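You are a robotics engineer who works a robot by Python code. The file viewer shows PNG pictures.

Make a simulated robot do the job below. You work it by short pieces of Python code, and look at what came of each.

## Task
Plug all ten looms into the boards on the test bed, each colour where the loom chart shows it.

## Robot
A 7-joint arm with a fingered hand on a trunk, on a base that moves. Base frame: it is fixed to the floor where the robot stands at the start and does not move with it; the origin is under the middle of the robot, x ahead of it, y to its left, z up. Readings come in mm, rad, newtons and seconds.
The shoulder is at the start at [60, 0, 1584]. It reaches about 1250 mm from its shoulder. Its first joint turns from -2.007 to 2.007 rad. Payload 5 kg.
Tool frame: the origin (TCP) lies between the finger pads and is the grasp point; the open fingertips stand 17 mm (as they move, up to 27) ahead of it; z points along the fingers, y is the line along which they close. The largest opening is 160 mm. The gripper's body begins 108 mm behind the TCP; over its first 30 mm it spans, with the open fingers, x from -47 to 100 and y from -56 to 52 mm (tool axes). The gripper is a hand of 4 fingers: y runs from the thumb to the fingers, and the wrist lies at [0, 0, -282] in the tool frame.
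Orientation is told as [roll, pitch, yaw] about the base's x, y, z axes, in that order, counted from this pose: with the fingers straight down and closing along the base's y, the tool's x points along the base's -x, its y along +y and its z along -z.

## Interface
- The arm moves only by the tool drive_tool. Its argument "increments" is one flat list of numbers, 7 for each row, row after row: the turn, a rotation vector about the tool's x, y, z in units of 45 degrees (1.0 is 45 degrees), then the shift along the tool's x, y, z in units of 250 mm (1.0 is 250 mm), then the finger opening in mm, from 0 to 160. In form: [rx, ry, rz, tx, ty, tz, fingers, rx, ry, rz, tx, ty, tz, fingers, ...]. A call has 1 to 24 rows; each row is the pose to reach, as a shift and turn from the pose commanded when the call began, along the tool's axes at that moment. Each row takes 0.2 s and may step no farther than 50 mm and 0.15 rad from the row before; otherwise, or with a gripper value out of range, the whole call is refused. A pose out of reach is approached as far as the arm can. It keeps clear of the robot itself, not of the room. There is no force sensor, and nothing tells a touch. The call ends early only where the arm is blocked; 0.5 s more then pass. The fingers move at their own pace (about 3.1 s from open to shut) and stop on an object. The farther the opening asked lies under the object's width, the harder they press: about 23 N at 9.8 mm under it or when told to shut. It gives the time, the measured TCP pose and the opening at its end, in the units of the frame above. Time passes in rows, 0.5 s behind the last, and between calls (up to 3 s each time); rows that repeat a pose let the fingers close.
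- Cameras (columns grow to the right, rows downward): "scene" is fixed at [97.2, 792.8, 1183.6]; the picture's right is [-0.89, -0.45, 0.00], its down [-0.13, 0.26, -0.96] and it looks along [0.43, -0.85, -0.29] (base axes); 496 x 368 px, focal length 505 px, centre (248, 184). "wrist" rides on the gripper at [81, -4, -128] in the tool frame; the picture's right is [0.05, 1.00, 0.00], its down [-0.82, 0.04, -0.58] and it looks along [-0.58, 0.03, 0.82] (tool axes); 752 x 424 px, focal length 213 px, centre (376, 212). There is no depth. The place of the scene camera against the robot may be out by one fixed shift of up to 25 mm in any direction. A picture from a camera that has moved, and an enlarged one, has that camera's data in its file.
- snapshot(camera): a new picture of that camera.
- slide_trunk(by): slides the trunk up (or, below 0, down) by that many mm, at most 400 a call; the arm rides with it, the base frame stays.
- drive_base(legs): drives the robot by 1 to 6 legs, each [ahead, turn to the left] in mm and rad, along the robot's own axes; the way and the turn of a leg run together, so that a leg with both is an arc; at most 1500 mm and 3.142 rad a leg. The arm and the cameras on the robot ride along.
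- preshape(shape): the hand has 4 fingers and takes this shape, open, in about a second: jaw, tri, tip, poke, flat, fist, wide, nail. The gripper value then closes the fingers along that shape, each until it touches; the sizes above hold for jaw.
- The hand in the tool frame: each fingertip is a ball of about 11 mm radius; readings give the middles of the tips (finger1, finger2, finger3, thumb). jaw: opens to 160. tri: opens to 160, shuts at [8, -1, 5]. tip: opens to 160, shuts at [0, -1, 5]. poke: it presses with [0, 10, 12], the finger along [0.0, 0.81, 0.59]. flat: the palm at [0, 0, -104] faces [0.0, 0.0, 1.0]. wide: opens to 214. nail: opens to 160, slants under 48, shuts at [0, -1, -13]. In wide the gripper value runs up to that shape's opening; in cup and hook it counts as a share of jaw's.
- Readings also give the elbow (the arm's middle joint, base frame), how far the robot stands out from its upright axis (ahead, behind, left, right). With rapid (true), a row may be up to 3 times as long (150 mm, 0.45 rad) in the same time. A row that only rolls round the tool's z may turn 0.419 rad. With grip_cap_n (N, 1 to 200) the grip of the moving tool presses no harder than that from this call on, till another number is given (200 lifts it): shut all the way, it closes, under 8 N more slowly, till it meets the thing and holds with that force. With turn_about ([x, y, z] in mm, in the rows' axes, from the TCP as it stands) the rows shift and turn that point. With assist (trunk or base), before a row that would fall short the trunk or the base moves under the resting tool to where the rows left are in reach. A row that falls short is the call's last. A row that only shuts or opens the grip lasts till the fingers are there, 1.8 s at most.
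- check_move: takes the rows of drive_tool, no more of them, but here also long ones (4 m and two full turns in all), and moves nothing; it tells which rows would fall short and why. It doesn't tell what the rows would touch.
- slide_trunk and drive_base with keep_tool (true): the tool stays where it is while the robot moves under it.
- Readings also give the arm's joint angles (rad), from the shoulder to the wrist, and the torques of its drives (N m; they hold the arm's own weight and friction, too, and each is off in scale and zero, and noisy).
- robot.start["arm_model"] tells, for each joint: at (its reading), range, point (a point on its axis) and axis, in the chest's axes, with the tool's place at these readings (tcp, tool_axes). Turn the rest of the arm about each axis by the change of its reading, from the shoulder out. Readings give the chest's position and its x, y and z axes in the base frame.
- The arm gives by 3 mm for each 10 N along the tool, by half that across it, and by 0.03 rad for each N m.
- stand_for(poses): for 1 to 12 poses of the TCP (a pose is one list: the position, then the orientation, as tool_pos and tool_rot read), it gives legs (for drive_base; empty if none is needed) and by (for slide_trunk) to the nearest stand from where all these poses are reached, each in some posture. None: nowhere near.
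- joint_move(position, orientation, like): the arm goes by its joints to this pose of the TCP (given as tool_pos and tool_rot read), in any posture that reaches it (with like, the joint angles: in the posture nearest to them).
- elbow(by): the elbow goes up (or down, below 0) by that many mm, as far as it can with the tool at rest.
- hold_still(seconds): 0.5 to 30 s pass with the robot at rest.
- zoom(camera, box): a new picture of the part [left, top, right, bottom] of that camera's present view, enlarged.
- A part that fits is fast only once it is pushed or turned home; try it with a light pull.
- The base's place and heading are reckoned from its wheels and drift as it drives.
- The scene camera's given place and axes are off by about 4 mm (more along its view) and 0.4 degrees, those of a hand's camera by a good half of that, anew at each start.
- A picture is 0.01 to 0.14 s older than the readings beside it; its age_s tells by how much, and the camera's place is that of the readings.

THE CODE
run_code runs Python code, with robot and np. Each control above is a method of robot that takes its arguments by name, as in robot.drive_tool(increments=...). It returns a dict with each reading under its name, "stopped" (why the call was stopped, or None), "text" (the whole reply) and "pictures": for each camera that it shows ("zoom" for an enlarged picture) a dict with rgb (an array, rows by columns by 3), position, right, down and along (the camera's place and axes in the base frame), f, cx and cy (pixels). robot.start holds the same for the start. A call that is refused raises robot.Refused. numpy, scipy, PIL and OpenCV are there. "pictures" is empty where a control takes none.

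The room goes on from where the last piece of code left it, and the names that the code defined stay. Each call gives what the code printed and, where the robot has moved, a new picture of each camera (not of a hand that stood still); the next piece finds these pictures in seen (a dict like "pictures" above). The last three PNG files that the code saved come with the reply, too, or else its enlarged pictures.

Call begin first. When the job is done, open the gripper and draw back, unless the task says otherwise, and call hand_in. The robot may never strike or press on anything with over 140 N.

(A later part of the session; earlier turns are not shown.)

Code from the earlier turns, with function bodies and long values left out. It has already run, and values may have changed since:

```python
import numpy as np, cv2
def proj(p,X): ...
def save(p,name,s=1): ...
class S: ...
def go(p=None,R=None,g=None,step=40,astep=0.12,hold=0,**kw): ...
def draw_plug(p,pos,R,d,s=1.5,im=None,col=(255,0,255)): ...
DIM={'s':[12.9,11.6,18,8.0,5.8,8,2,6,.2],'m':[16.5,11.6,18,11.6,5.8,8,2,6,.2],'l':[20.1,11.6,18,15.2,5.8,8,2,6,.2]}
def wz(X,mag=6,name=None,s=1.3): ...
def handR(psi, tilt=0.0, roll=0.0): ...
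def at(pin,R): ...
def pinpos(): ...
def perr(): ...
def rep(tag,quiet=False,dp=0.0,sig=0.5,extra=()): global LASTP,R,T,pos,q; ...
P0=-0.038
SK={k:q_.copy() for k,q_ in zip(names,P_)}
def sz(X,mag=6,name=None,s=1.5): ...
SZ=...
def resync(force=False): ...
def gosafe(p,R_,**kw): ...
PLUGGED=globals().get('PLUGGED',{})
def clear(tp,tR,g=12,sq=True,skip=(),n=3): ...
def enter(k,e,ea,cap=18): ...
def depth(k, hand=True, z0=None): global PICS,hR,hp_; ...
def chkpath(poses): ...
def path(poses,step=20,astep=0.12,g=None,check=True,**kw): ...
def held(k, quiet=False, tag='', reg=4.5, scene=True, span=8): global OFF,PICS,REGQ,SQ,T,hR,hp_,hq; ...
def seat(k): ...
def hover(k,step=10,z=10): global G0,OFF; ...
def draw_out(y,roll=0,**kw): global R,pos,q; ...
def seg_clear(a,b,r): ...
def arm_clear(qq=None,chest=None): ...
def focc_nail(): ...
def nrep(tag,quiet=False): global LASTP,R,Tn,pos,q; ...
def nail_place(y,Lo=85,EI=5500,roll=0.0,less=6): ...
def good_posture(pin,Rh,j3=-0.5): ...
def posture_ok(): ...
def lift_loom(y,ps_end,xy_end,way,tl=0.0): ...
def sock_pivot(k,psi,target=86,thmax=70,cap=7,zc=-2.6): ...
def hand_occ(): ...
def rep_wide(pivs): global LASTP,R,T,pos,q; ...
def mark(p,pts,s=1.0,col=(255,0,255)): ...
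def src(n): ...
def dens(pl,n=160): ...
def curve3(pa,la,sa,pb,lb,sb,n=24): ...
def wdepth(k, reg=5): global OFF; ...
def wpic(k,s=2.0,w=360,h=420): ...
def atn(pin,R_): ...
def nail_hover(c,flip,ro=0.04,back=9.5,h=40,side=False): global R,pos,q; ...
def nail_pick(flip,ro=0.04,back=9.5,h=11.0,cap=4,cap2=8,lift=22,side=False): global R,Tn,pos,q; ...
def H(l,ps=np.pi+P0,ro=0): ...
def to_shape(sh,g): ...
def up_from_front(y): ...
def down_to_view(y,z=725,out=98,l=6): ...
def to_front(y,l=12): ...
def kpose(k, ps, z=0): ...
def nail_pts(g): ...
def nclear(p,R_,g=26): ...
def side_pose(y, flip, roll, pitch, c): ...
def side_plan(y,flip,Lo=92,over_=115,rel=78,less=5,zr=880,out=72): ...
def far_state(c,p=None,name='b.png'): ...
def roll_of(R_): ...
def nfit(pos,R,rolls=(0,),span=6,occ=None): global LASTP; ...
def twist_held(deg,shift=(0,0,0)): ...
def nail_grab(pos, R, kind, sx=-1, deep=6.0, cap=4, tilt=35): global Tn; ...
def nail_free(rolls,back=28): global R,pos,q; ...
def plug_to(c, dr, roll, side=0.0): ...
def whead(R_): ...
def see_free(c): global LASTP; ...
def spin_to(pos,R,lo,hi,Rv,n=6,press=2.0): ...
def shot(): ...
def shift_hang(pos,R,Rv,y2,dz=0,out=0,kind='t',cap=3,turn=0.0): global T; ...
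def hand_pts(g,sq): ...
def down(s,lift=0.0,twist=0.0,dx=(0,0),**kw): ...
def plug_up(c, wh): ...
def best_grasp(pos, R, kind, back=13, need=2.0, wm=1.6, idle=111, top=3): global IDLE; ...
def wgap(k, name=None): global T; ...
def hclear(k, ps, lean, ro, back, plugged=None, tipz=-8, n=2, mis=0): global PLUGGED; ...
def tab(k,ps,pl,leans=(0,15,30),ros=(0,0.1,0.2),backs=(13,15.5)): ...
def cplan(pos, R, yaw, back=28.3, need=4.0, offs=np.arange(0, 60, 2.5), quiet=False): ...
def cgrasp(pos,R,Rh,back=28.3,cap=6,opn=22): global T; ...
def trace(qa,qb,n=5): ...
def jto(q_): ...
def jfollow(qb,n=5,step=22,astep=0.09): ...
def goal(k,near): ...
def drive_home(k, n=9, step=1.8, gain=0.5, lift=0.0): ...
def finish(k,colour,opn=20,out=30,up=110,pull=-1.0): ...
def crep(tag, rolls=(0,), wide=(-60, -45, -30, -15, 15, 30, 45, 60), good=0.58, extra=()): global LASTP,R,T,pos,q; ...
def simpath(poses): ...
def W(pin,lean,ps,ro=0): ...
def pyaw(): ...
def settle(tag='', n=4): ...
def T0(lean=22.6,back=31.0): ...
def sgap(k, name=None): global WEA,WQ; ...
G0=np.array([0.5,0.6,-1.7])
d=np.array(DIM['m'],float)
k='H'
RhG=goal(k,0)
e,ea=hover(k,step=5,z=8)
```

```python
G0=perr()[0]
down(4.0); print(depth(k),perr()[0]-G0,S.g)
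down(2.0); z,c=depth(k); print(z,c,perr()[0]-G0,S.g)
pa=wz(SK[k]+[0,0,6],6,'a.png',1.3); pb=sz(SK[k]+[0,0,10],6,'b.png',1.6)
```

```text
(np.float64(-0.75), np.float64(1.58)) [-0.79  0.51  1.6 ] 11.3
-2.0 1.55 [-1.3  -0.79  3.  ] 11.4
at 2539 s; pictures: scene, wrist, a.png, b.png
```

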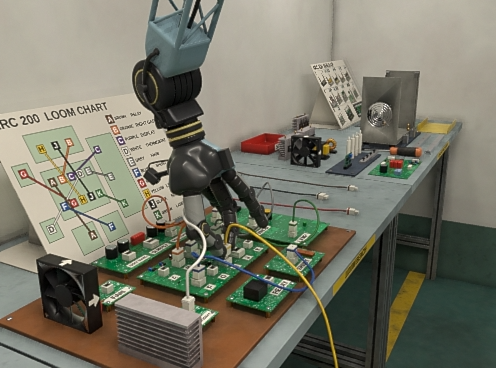

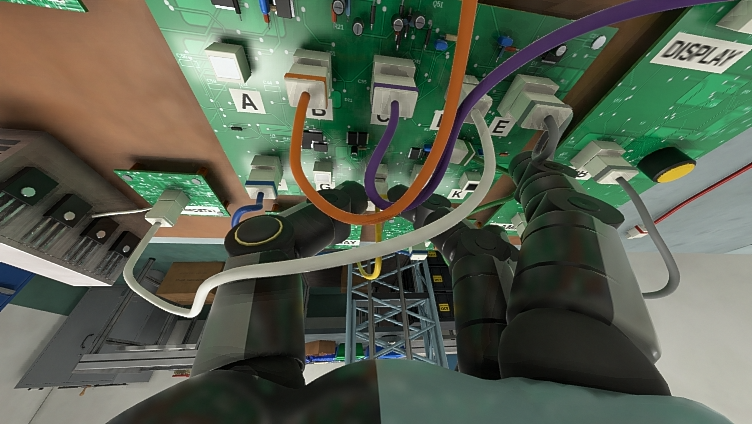

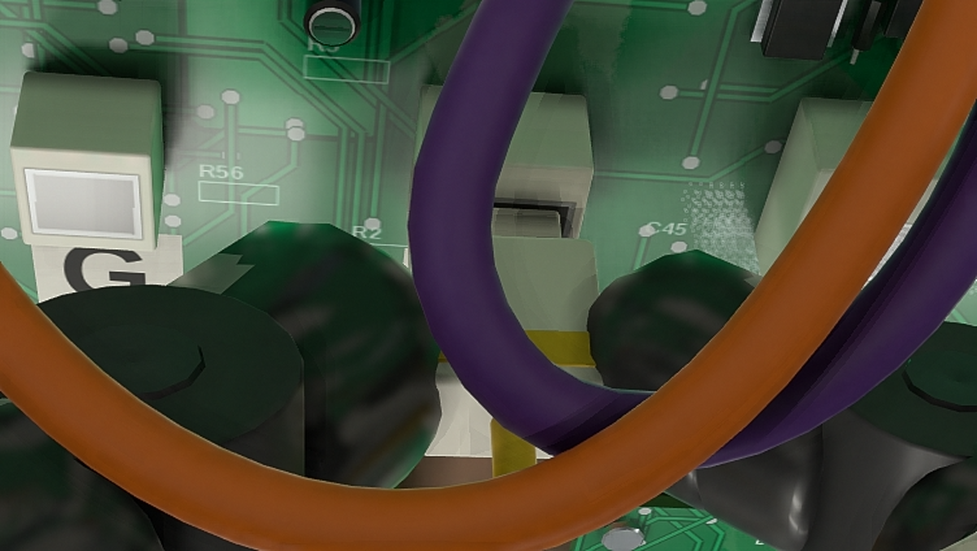

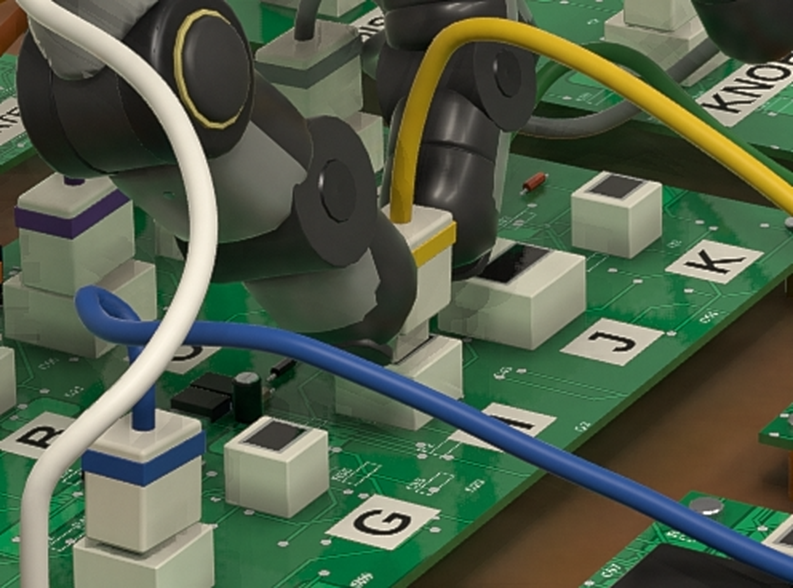

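```python
zs=[]
for i in range(8):
    down(1.8,lift=0.03 if i==0 else 0); z,c=depth(k); zs.append(z); print(z,c,perr()[0]-G0,S.g)
    if (len(zs)>1 and zs[-2]<-7.6 and zs[-1]>zs[-2]-0.3) or (perr()[0]-G0)[2]>8.5: break
pa=wz(SK[k]+[0,0,6],6,'a.png',1.3); pb=sz(SK[k]+[0,0,10],6,'b.png',1.6)
```

```text
-2.75 1.53 [-1.88 -0.13  2.7 ] 11.5
-3.25 1.48 [-0.78 -0.54  2.51] 11.5
-3.75 1.44 [-0.67 -0.04  3.71] 11.7
-6.25 1.63 [-0.86  0.16  3.51] 11.6
-8.5 1.83 [-1.66 -0.24  4.3 ] 11.6
-9.0 1.84 [-0.15 -0.05  5.41] 11.9
-8.75 1.81 [0.05 0.04 6.71] 12.3
at 2544 s; pictures: scene, wrist, a.png, b.png
```

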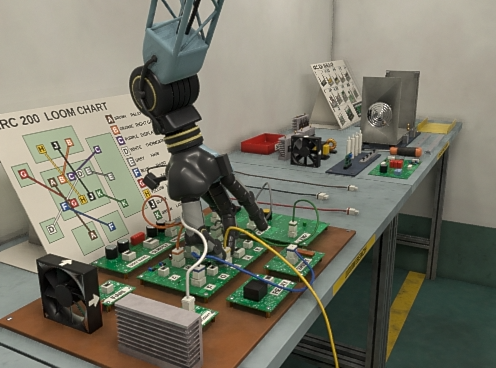

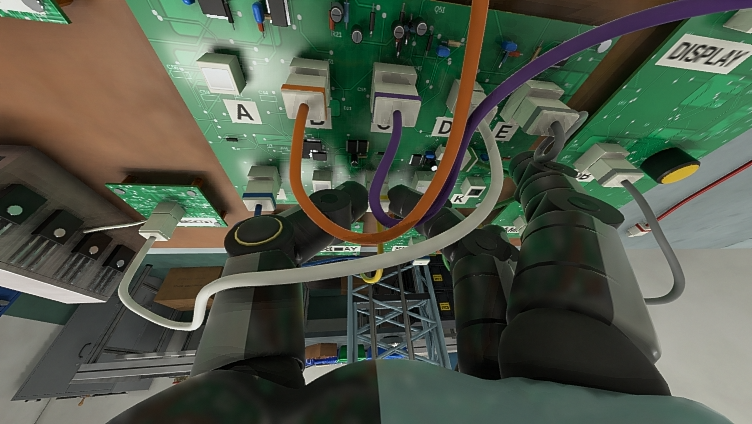

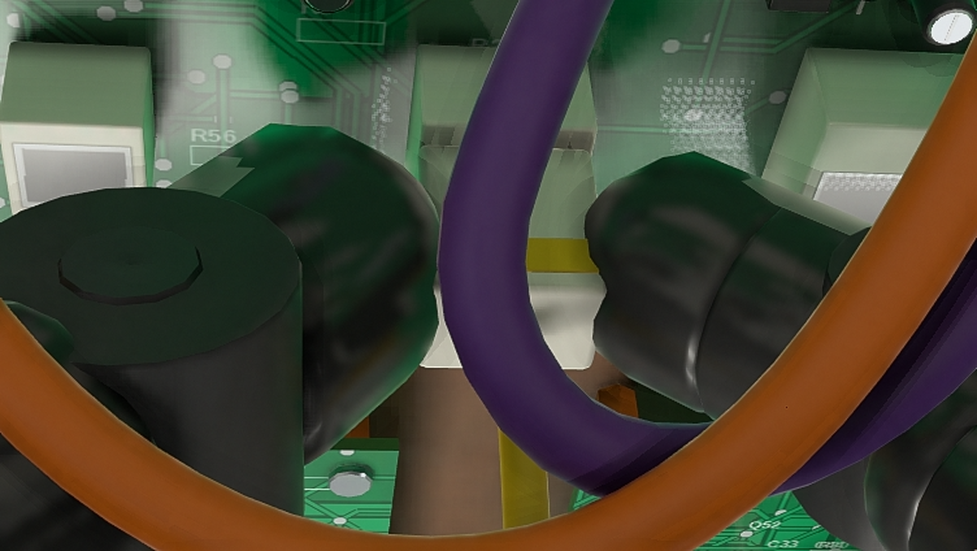

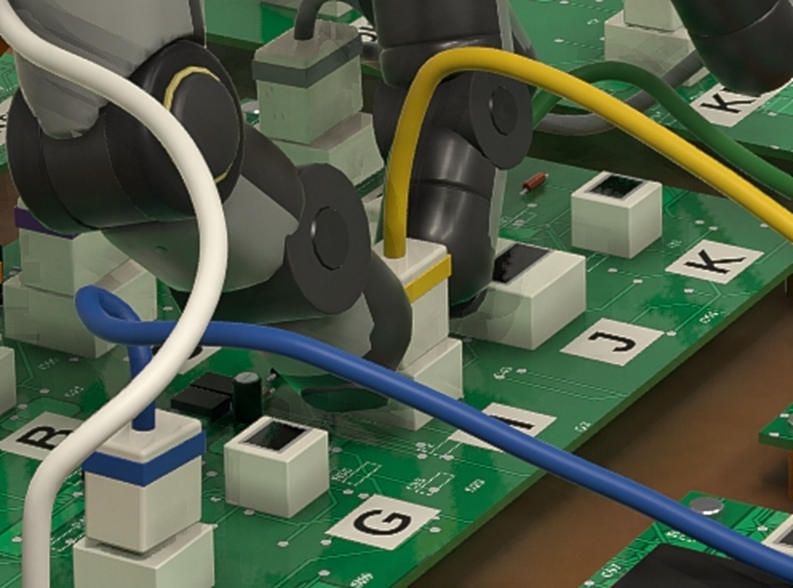

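```python
go(S.cp+[0,0,8],step=1.5,quiet=True,contact=True); print('pull',depth(k),perr()[0]-G0)
down(6.5); print('again',depth(k),perr()[0]-G0)
go(S.cp+[0,0,3.5],step=1.5,quiet=True,contact=True)
go(g=d[0]+7,hold=4,quiet=True,contact=True); PLUGGED[k]='yellow'; resync()
go(S.cp+[0,0,40],step=5,quiet=True)
pb=sz([470,80,850],3,'b.png',2.2)
```

```text
pull (np.float64(-8.5), np.float64(2.11)) [ 0.34 -0.06  0.31]
again (np.float64(-9.0), np.float64(1.88)) [-1.05  0.25  5.21]
at 2552 s; pictures: scene, wrist, b.png
```

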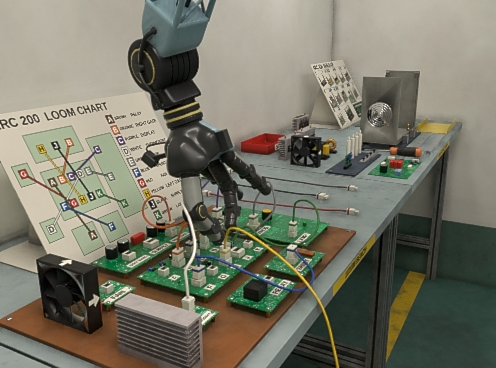

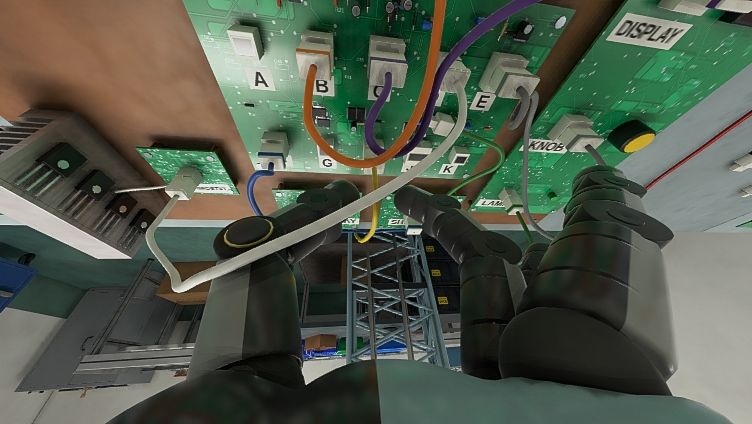

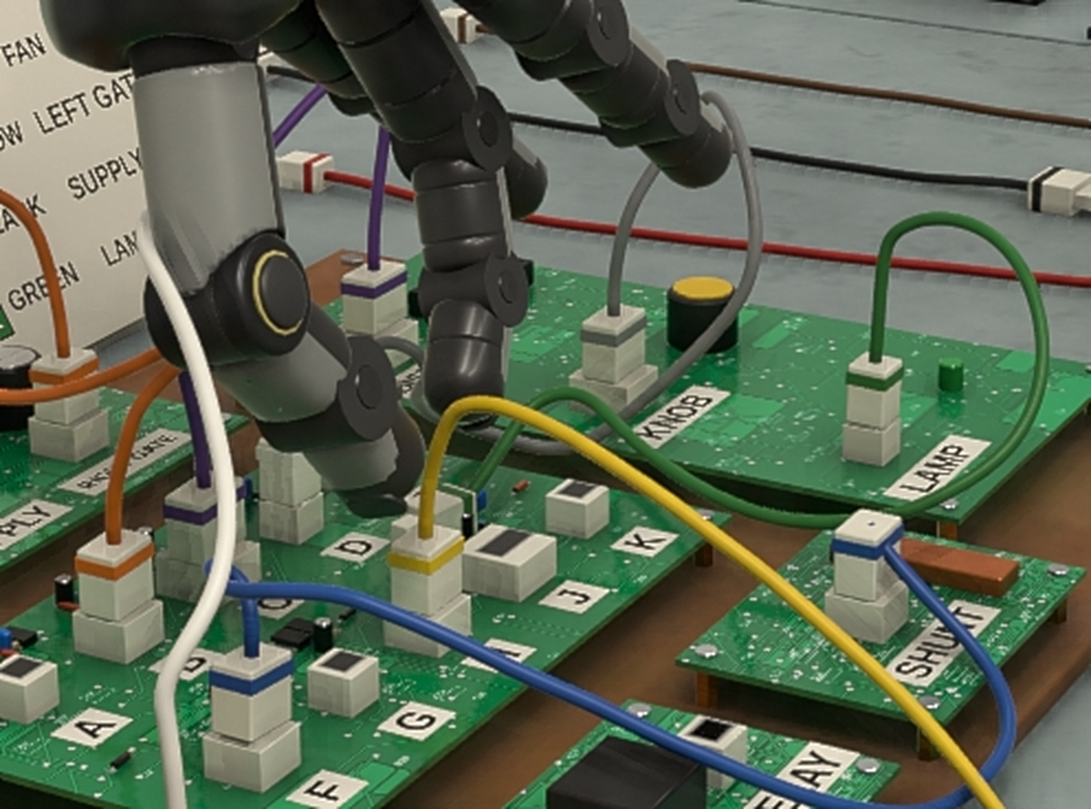

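```python
go(S.cp+[-30,-3,0],step=5,quiet=True)
pb=sz([470,180,870],2.5,'b.png',1.8)
go(S.cp+[-35,0,6],step=5,quiet=True)
pb=sz([470,180,870],2.5,'c.png',1.8)
```

```text
at 2555 s; pictures: scene, wrist, b.png, c.png
```

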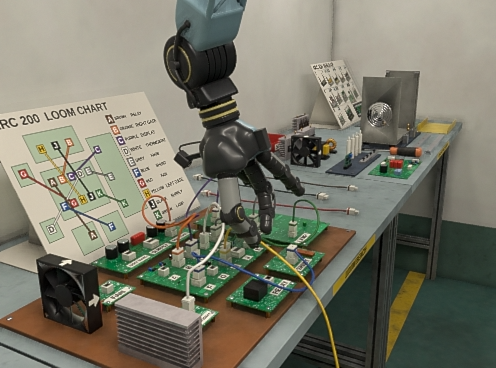

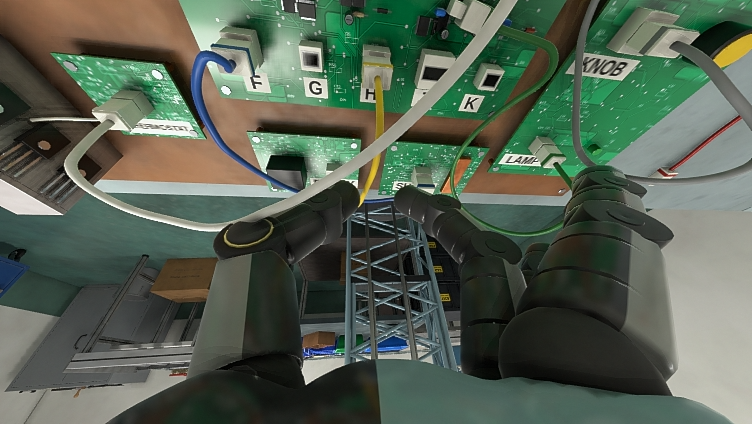

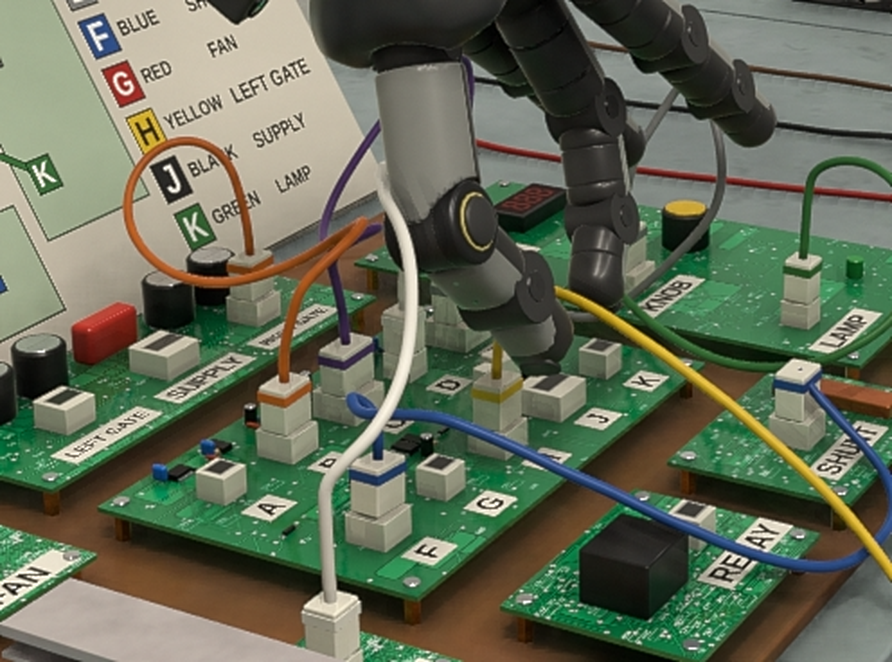

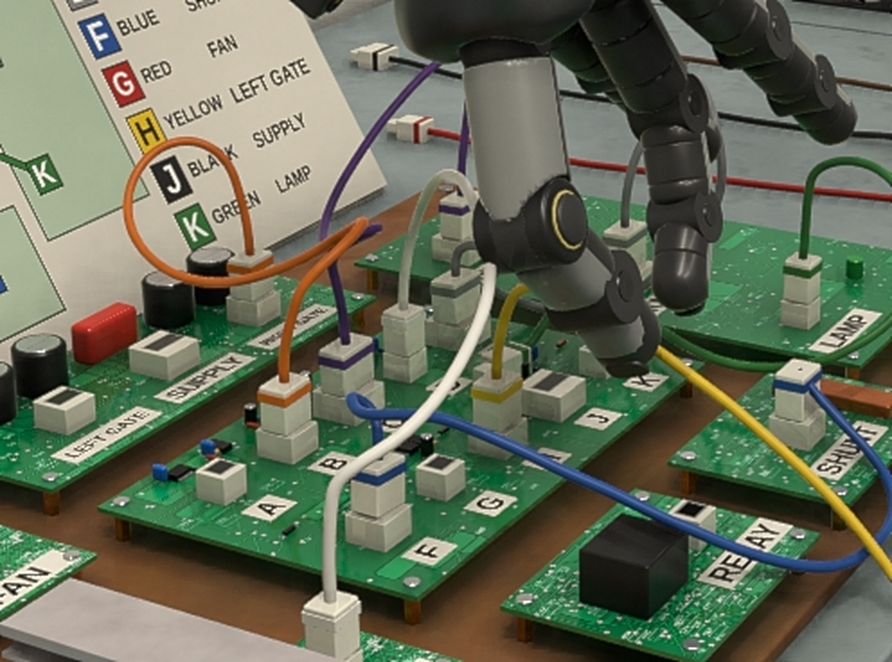

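```python
go(S.cp+[-12,0,25],step=6,quiet=True); gosafe(S.cp+[0,0,90],S.cR,step=15,quiet=True)
code='''
def check_all(keys=None):
    global d
    keep=d; out={}
    for kk in (keys or PLUGGED):
        d=np.array(DIM[SZ[kk]],float); z,c=depth(kk,False); out[kk]=(float(z),float(c))
    d=keep; print(out)
'''
open('/workdir/runs/start0/h28.py','a').write(code); exec(code,globals())
gosafe(at([470,70,990],handR(P0,-0.1)),handR(P0,-0.1),step=15,quiet=True,hold=2)
check_all()
pa=wz([470,30,820],2.2,'a.png',1.8); pb=sz([470,30,830],4,'b.png',2.4)
```

```text
{'SHUNT': (-8.5, 1.97), 'F': (-7.0, 1.6), 'E': (-8.0, 2.12), 'KNOB': (-8.5, 2.29), 'LAMP': (-8.25, 2.0), 'C': (-8.75, 2.28), 'DISPLAY': (-7.5, 1.81), 'B': (-8.75, 2.12), 'RGATE': (-8.75, 1.89), 'THERMO': (-8.75, 1.99), 'D': (-9.0, 1.73), 'H': (-8.75, 1.82)}
at 2560 s; pictures: scene, wrist, a.png, b.png
```

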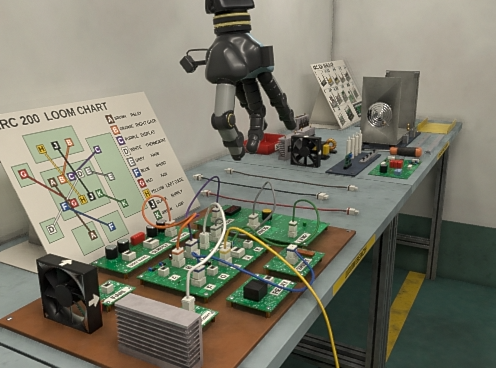

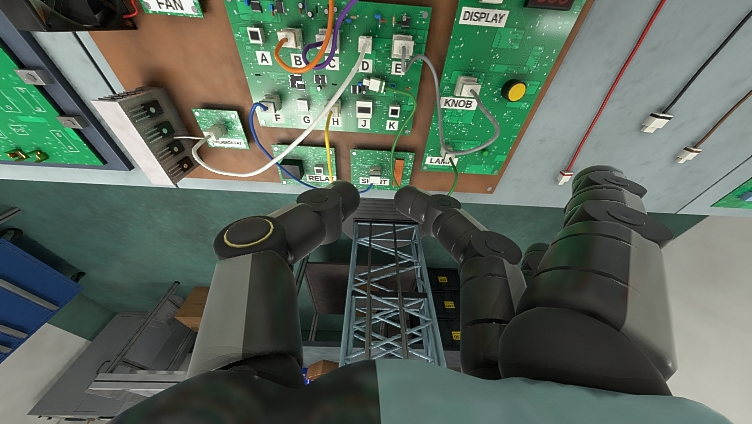

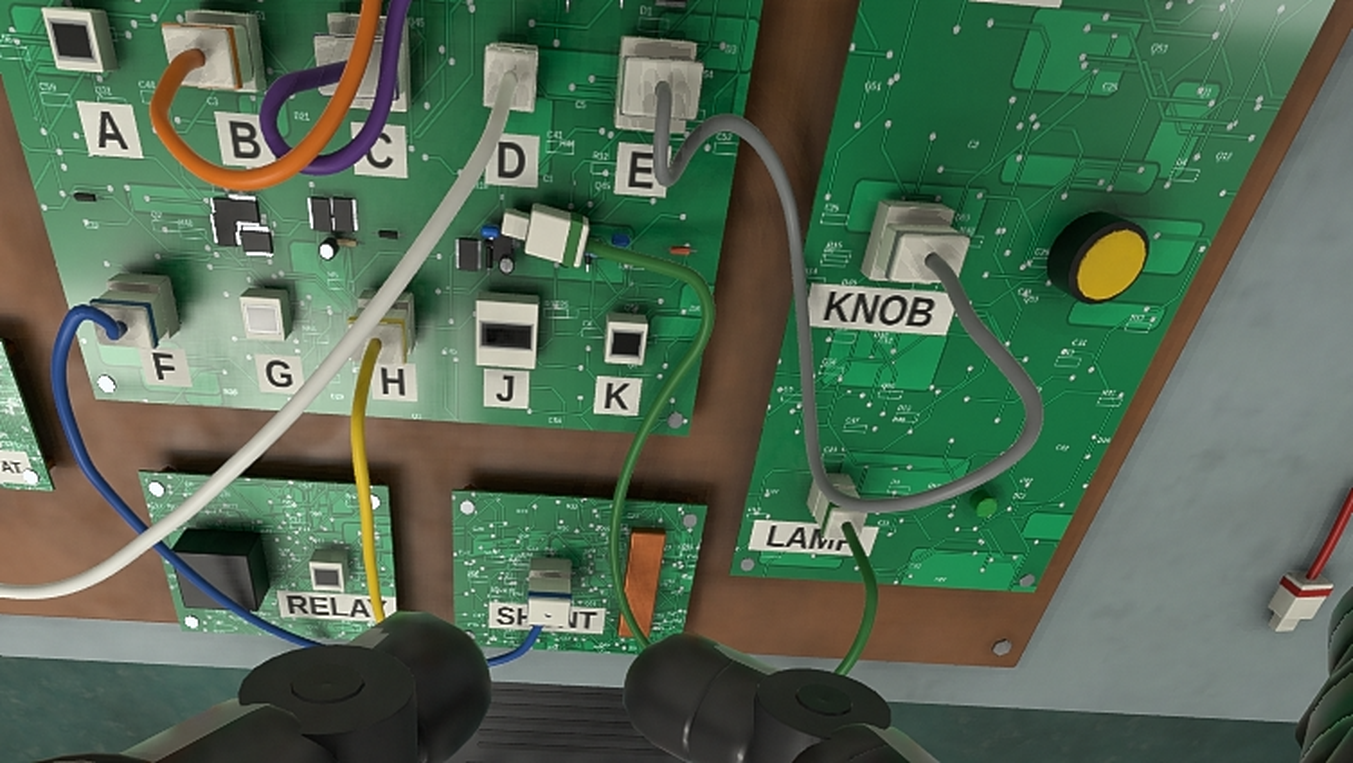

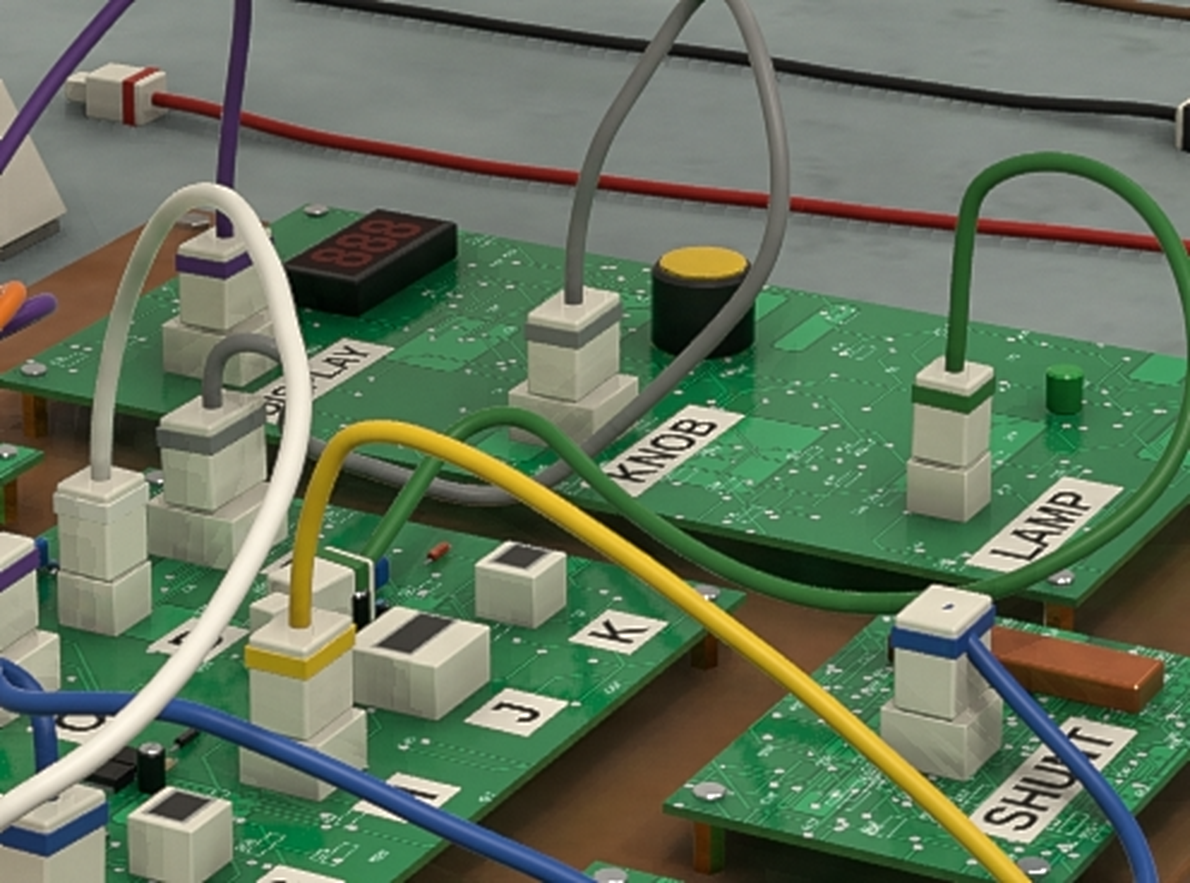

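```python
la=[(590,247),(640,258),(690,275),(706,300),(700,345),(670,400),(635,455),(617,520),(618,580),(640,645)]
lb=[(368,560),(410,500),(450,440),(490,415),(530,420),(580,462),(650,525),(740,580),(850,602),(990,585)]
Pg=curve3(pa,la,1.8,pb,lb,2.4,n=14); print(Pg.round(0))
la=[(848,525),(865,570),(868,610),(858,650),(845,668)]
lb=[(957,368),(965,240),(985,180),(1050,157),(1120,185)]
print(curve3(pa,la,1.8,pb,lb,2.4,n=6).round(0))
print(S.r['joint angles'])
```

```text
length 171 gap mean 1.0 max 18.1
[[506.  59. 810.]
 [505.  46. 813.]
 [504.  35. 820.]
 [499.  26. 827.]
 [487.  25. 830.]
 [475.  27. 825.]
 [464.  32. 819.]
 [452.  37. 817.]
 [440.  42. 815.]
 [427.  45. 813.]
 [414.  46. 814.]
 [401.  46. 816.]
 [389.  43. 820.]
 [378.  40. 826.]]
length 76 gap mean 0.4 max 3.6
[[423. -37. 829.]
 [421. -37. 844.]
 [421. -35. 859.]
 [415. -34. 872.]
 [401. -32. 878.]
 [390. -33. 873.]]
[-0.607, 0.923, -0.602, 1.906, -2.33, -0.705, -2.086]
at 2560 s; pictures: none, as the robot has not moved
```

```python
k='K'; d=np.array(DIM['s'],float)
Rq=handR(P0,0,0.28); cp_=np.array([487,25,828.5])
print(clear(at(cp_,Rq),Rq,15,False,n=4),clear(at(cp_,Rq),Rq,1,True,n=4))
go(g=15,hold=3,quiet=True)
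path([(at(cp_+[0,0,60],Rq),Rq),(at(cp_+[0,0,22],Rq),Rq)],step=8,astep=0.06); go(hold=2,quiet=True)
pa=wz(cp_,3.5,'a.png',1.6); pb=sz(cp_,5,'b.png',2); print(proj(pa,cp_)*1.6,proj(pb,cp_)*2,perr())
```

```text
[(-2.8, 'thnail', 'K'), (2.1, 'thnail', 'parts1'), (8.3, 'thnail', 'main'), (18.8, 'th', 'J')] [(-0.2, 'thnail', 'K'), (7.9, 'thnail', 'parts1'), (10.2, 'thnail', 'main'), (19.4, 'idle+30', 'KNOBplug')]
[601.58 338.97] [496.37 368.45] (array([ 0.84,  2.37, -0.92]), array([0., 0., 0.]))
at 2567 s; pictures: scene, wrist, a.png, b.png
```

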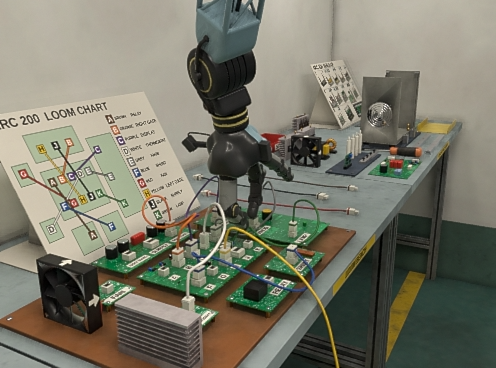

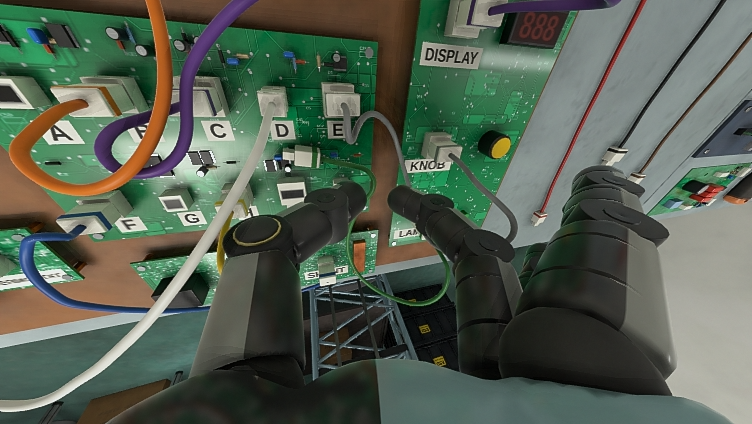

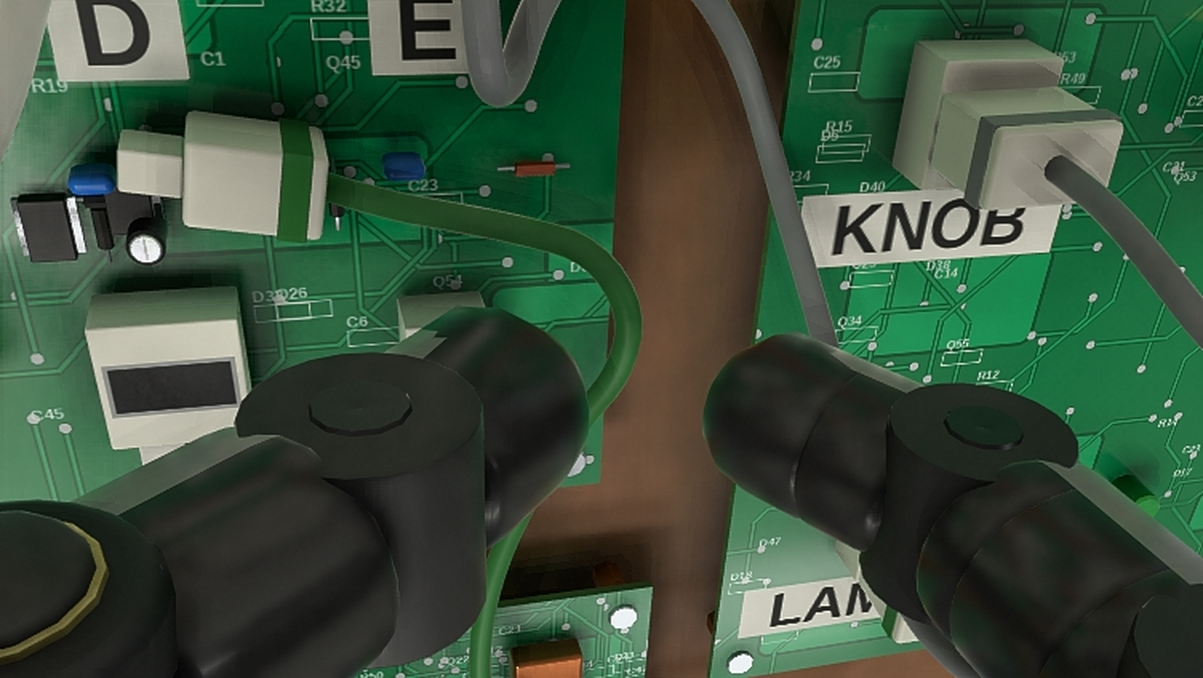

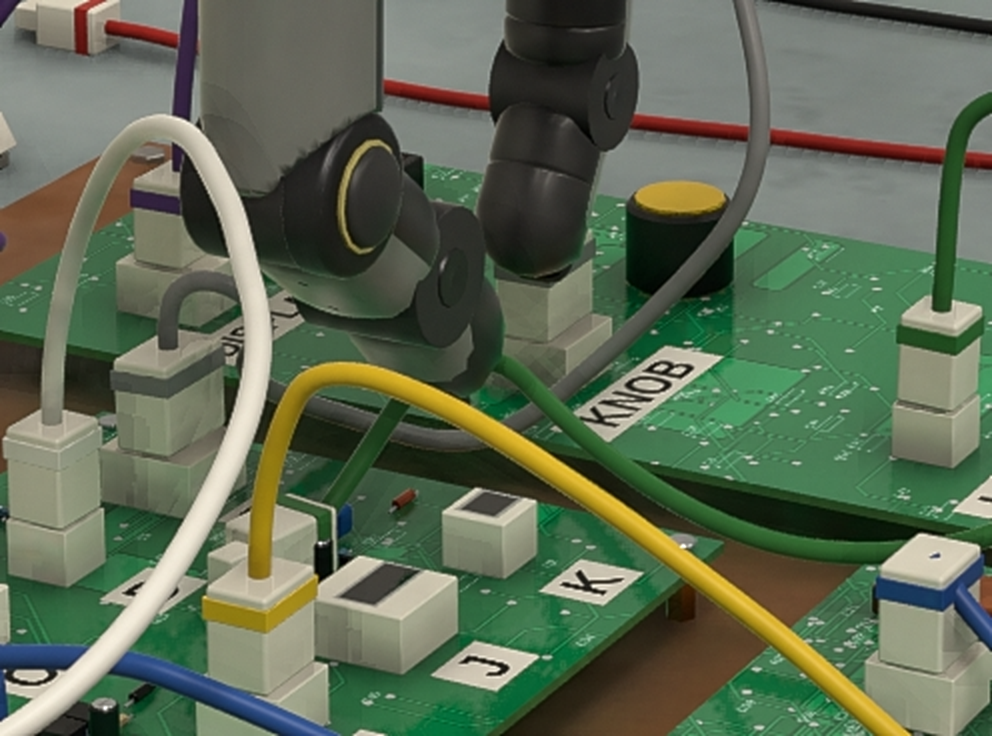

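```python
Rq=handR(P0,0,0.2); cp_=np.array([490,21,832.0]); gv=perr()[0]
print(clear(at(cp_,Rq)+gv,Rq,13,False,n=3),clear(at(cp_,Rq)+gv,Rq,1,True,n=3))
path([(at(cp_+[0,0,14],Rq),Rq),(at(cp_,Rq),Rq)],step=4,astep=0.04,g=13); go(hold=1,quiet=True)
pa=wz(cp_,4,'a.png',1.3)
go(g=0,hold=5,grip_cap_n=4,quiet=True); print(S.g,S.r['fingertips'])
go(S.cp+[-3,0,22],step=5,quiet=True)
pa=wz(pinpos(),3,'b.png',1.3)
```

```text
[(2.5, 'thnail', 'K'), (4.2, 'thnail', 'parts1'), (12.7, 'thnail', 'main')] [(3.8, 'thnail', 'K'), (9.2, 'thnail', 'parts1'), (13.9, 'thnail', 'main')]
0.0 [[29.9, 106.1, -1.4], [0.6, 13.2, 7.3], [-30.3, 108.1, -1.5], [-0.1, -11.9, 6.7]]
at 2572 s; pictures: scene, wrist, a.png, b.png
```

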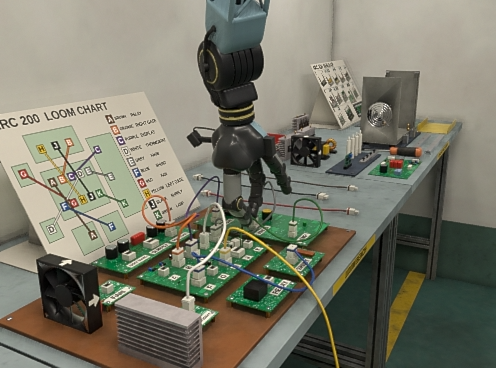

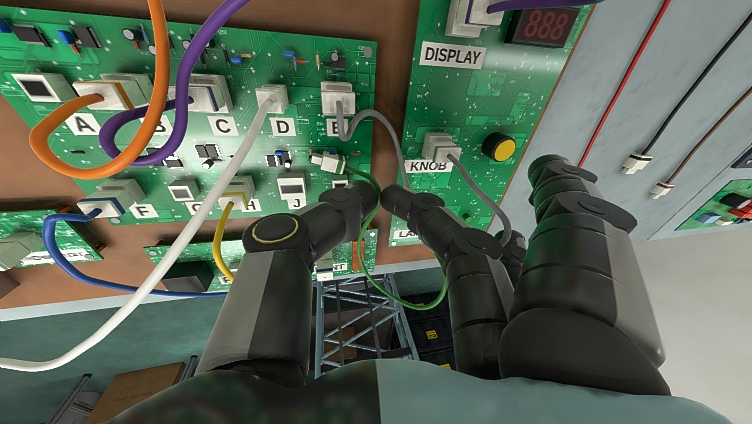

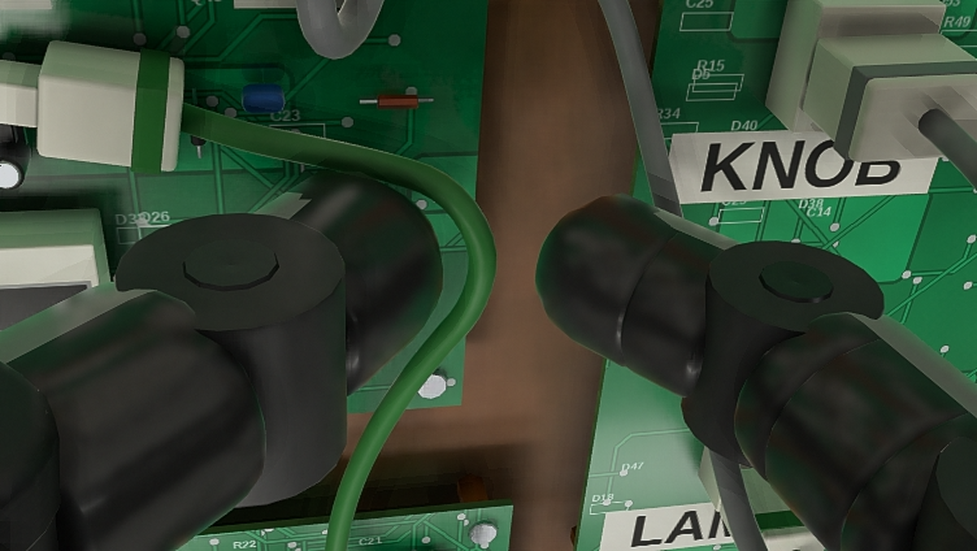

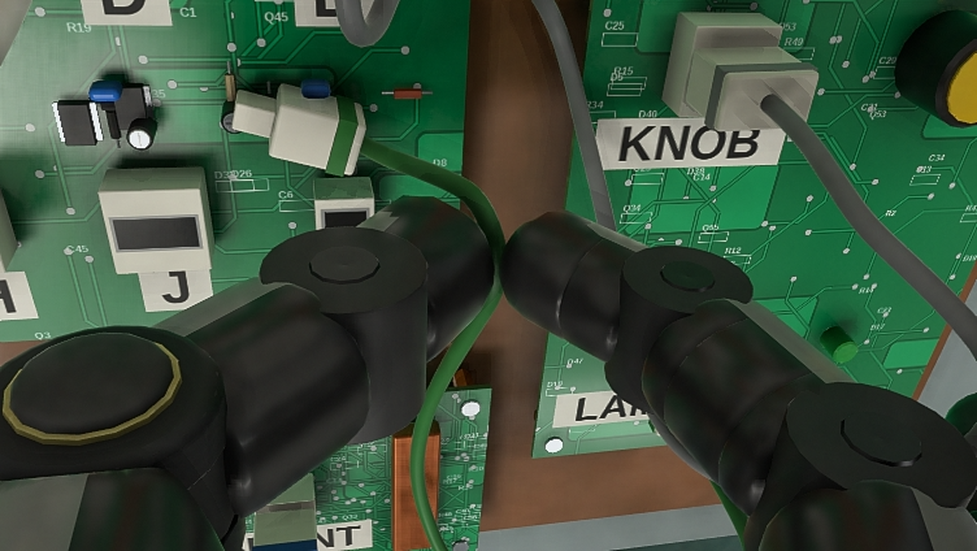

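```python
go(g=0,hold=1,grip_cap_n=7,quiet=True)
G1=[W([480,25,950],0,-2,0.15),W([380,45,950],0,20,0.1),W([270,50,910],0,45,0.05),W([215,30,790],-8,50,0)]
simpath(G1); print(chkpath(G1)[:200]); print([clear(p_,R_,1,True,n=1) for p_,R_ in G1])
path(G1[:2],step=12,astep=0.06); pb=sz([400,30,880],2.5,'b.png',1.6)
path(G1[2:],step=12,astep=0.06); go(hold=3,quiet=True); pb=sz([290,10,800],2.5,'c.png',1.8); print(S.r['joint angles'])
```

```text
[480.  25. 950.] [-0.58  0.98 -0.58  1.94 -2.36 -0.48 -2.05] 
   [380.  45. 950.] [-0.56  0.86 -0.46  2.21 -2.   -0.27 -2.81] 
   [270.  50. 910.] [-0.06  0.86  0.1   2.43 -2.55  0.21 -2.82] 
   [215.  30. 790.] [ 0.38  1.26  0.3   2.42 -2.85  0.59 -2.99] 
every row is in reach
fingertips at the last pose, as now bent (base frame): [[305.0, -8.0, 797.0], [220.0, 24.0, 789.0], [268.0, -54.0, 788.0], [202.0, 39.0, 791.0]]
[[(117.3, 'thnail', 'Eplug')], [(105.8, 'thnail', 'SHUNTplug')], [(93.7, 'idle+30', 'SHUNTplug')], [(2.7, 'idle+30', 'bench')]]
[0.346, 1.257, 0.3, 2.417, -2.862, 0.586, -2.976]
at 2583 s; pictures: scene, wrist, b.png, c.png
```

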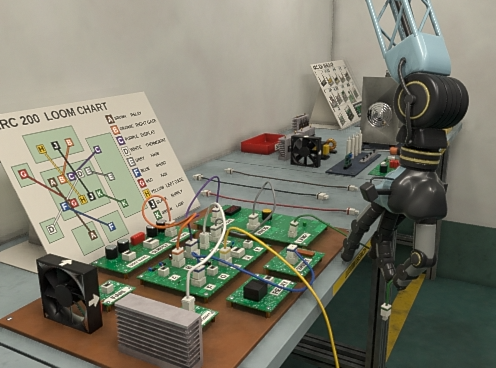

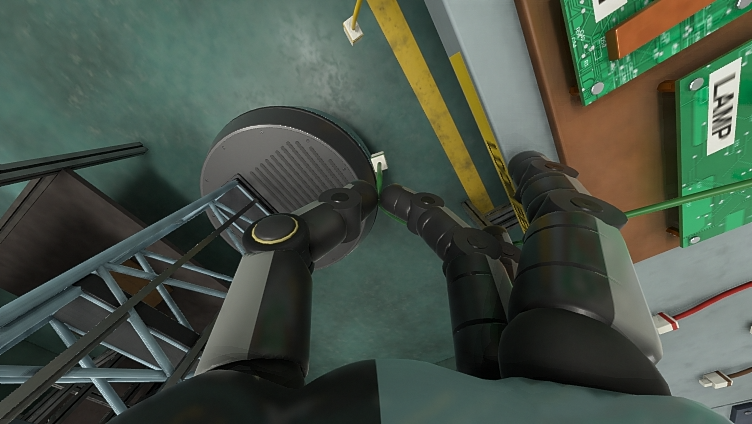

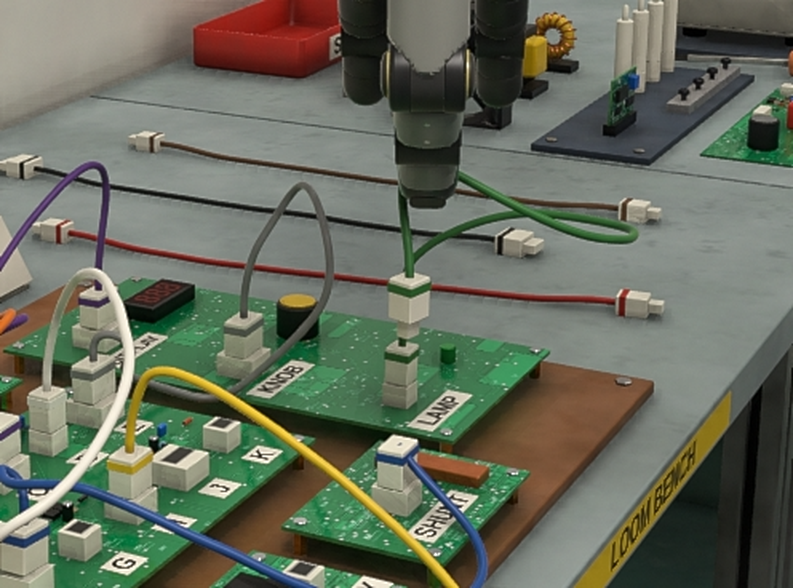

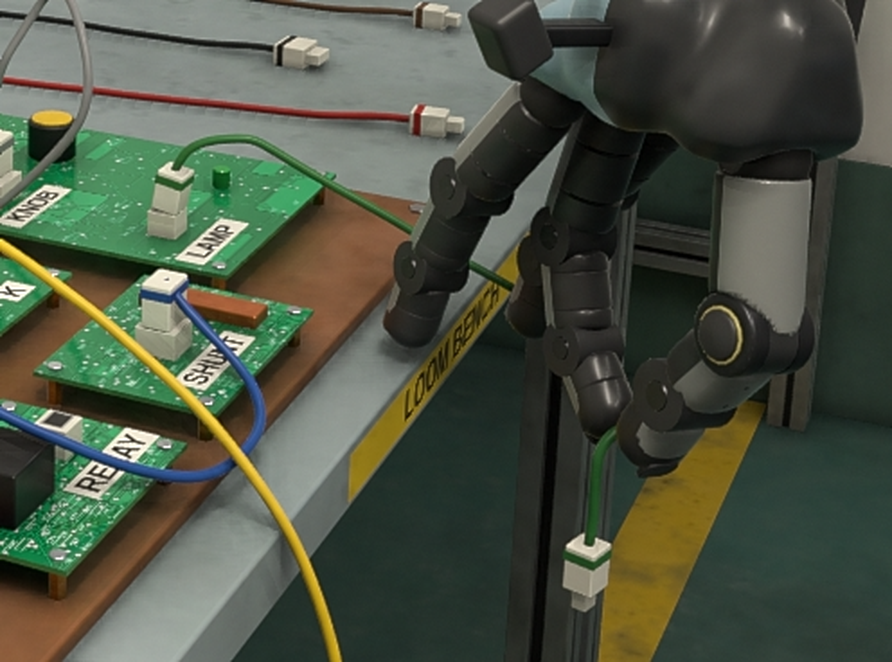

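```python
pb=sz(SK['LAMP']+[0,0,10],8,'b.png',2); pa=wz([370,-40,830],1.5,'a.png',1.6); print(depth('LAMP',False),perr(),np.round(S.r['joint torques'],1))
```

```text
(np.float64(-7.75), np.float64(1.45)) (array([ 0.59,  2.13, -1.33]), array([0., 0., 0.])) [  0.4 -32.9   5.3   7.8  -0.5  -0.5   0.8]
at 2583 s; pictures: b.png, a.png
```

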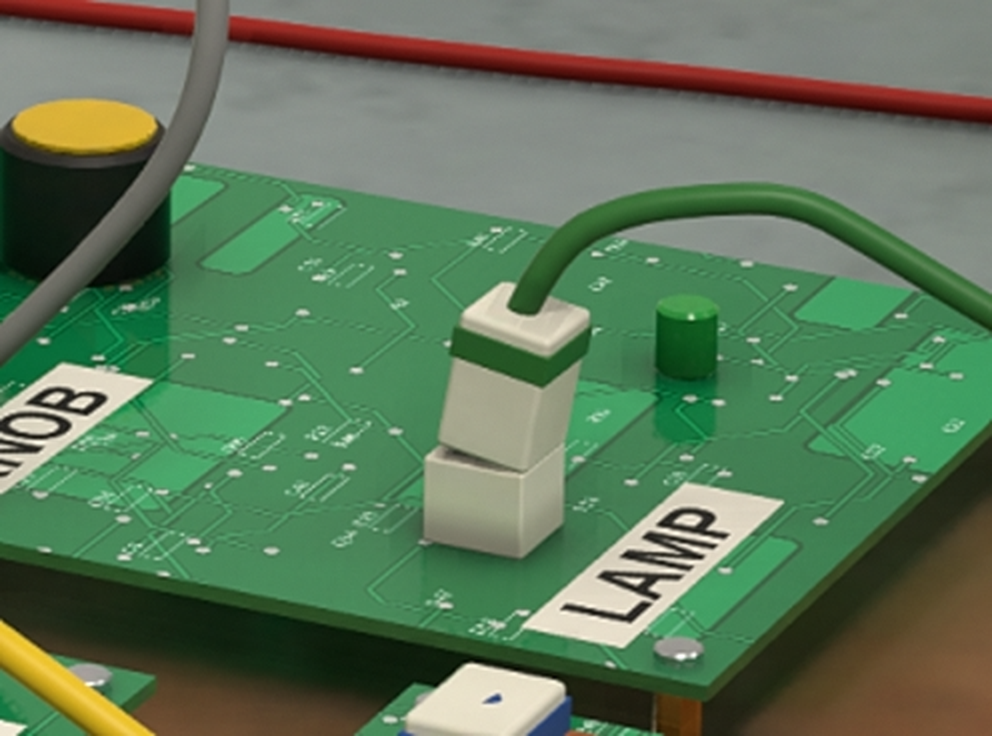

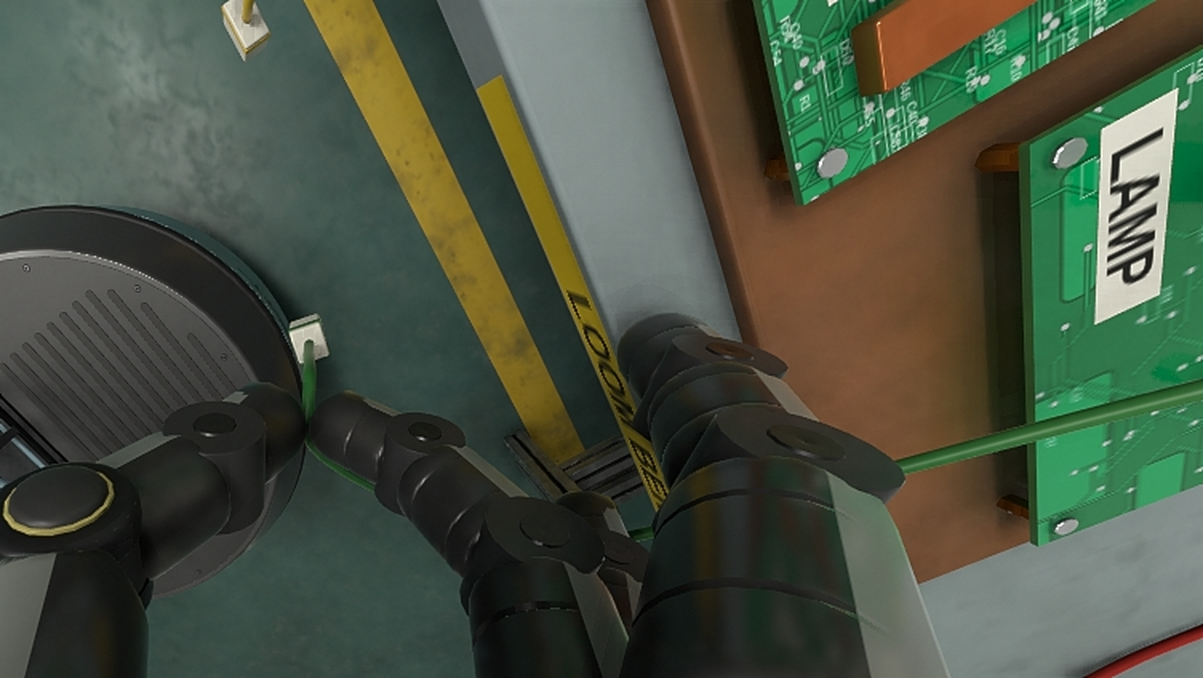

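```python
go(S.cp+[14,-14,28],step=5,quiet=True,hold=2); pb=sz(SK['LAMP']+[0,0,10],8,'b.png',1.2)
go(g=26,hold=8,quiet=True); pb=sz([290,0,760],2.5,'c.png',1.8)
```

```text
at 2589 s; pictures: scene, wrist, b.png, c.png
```

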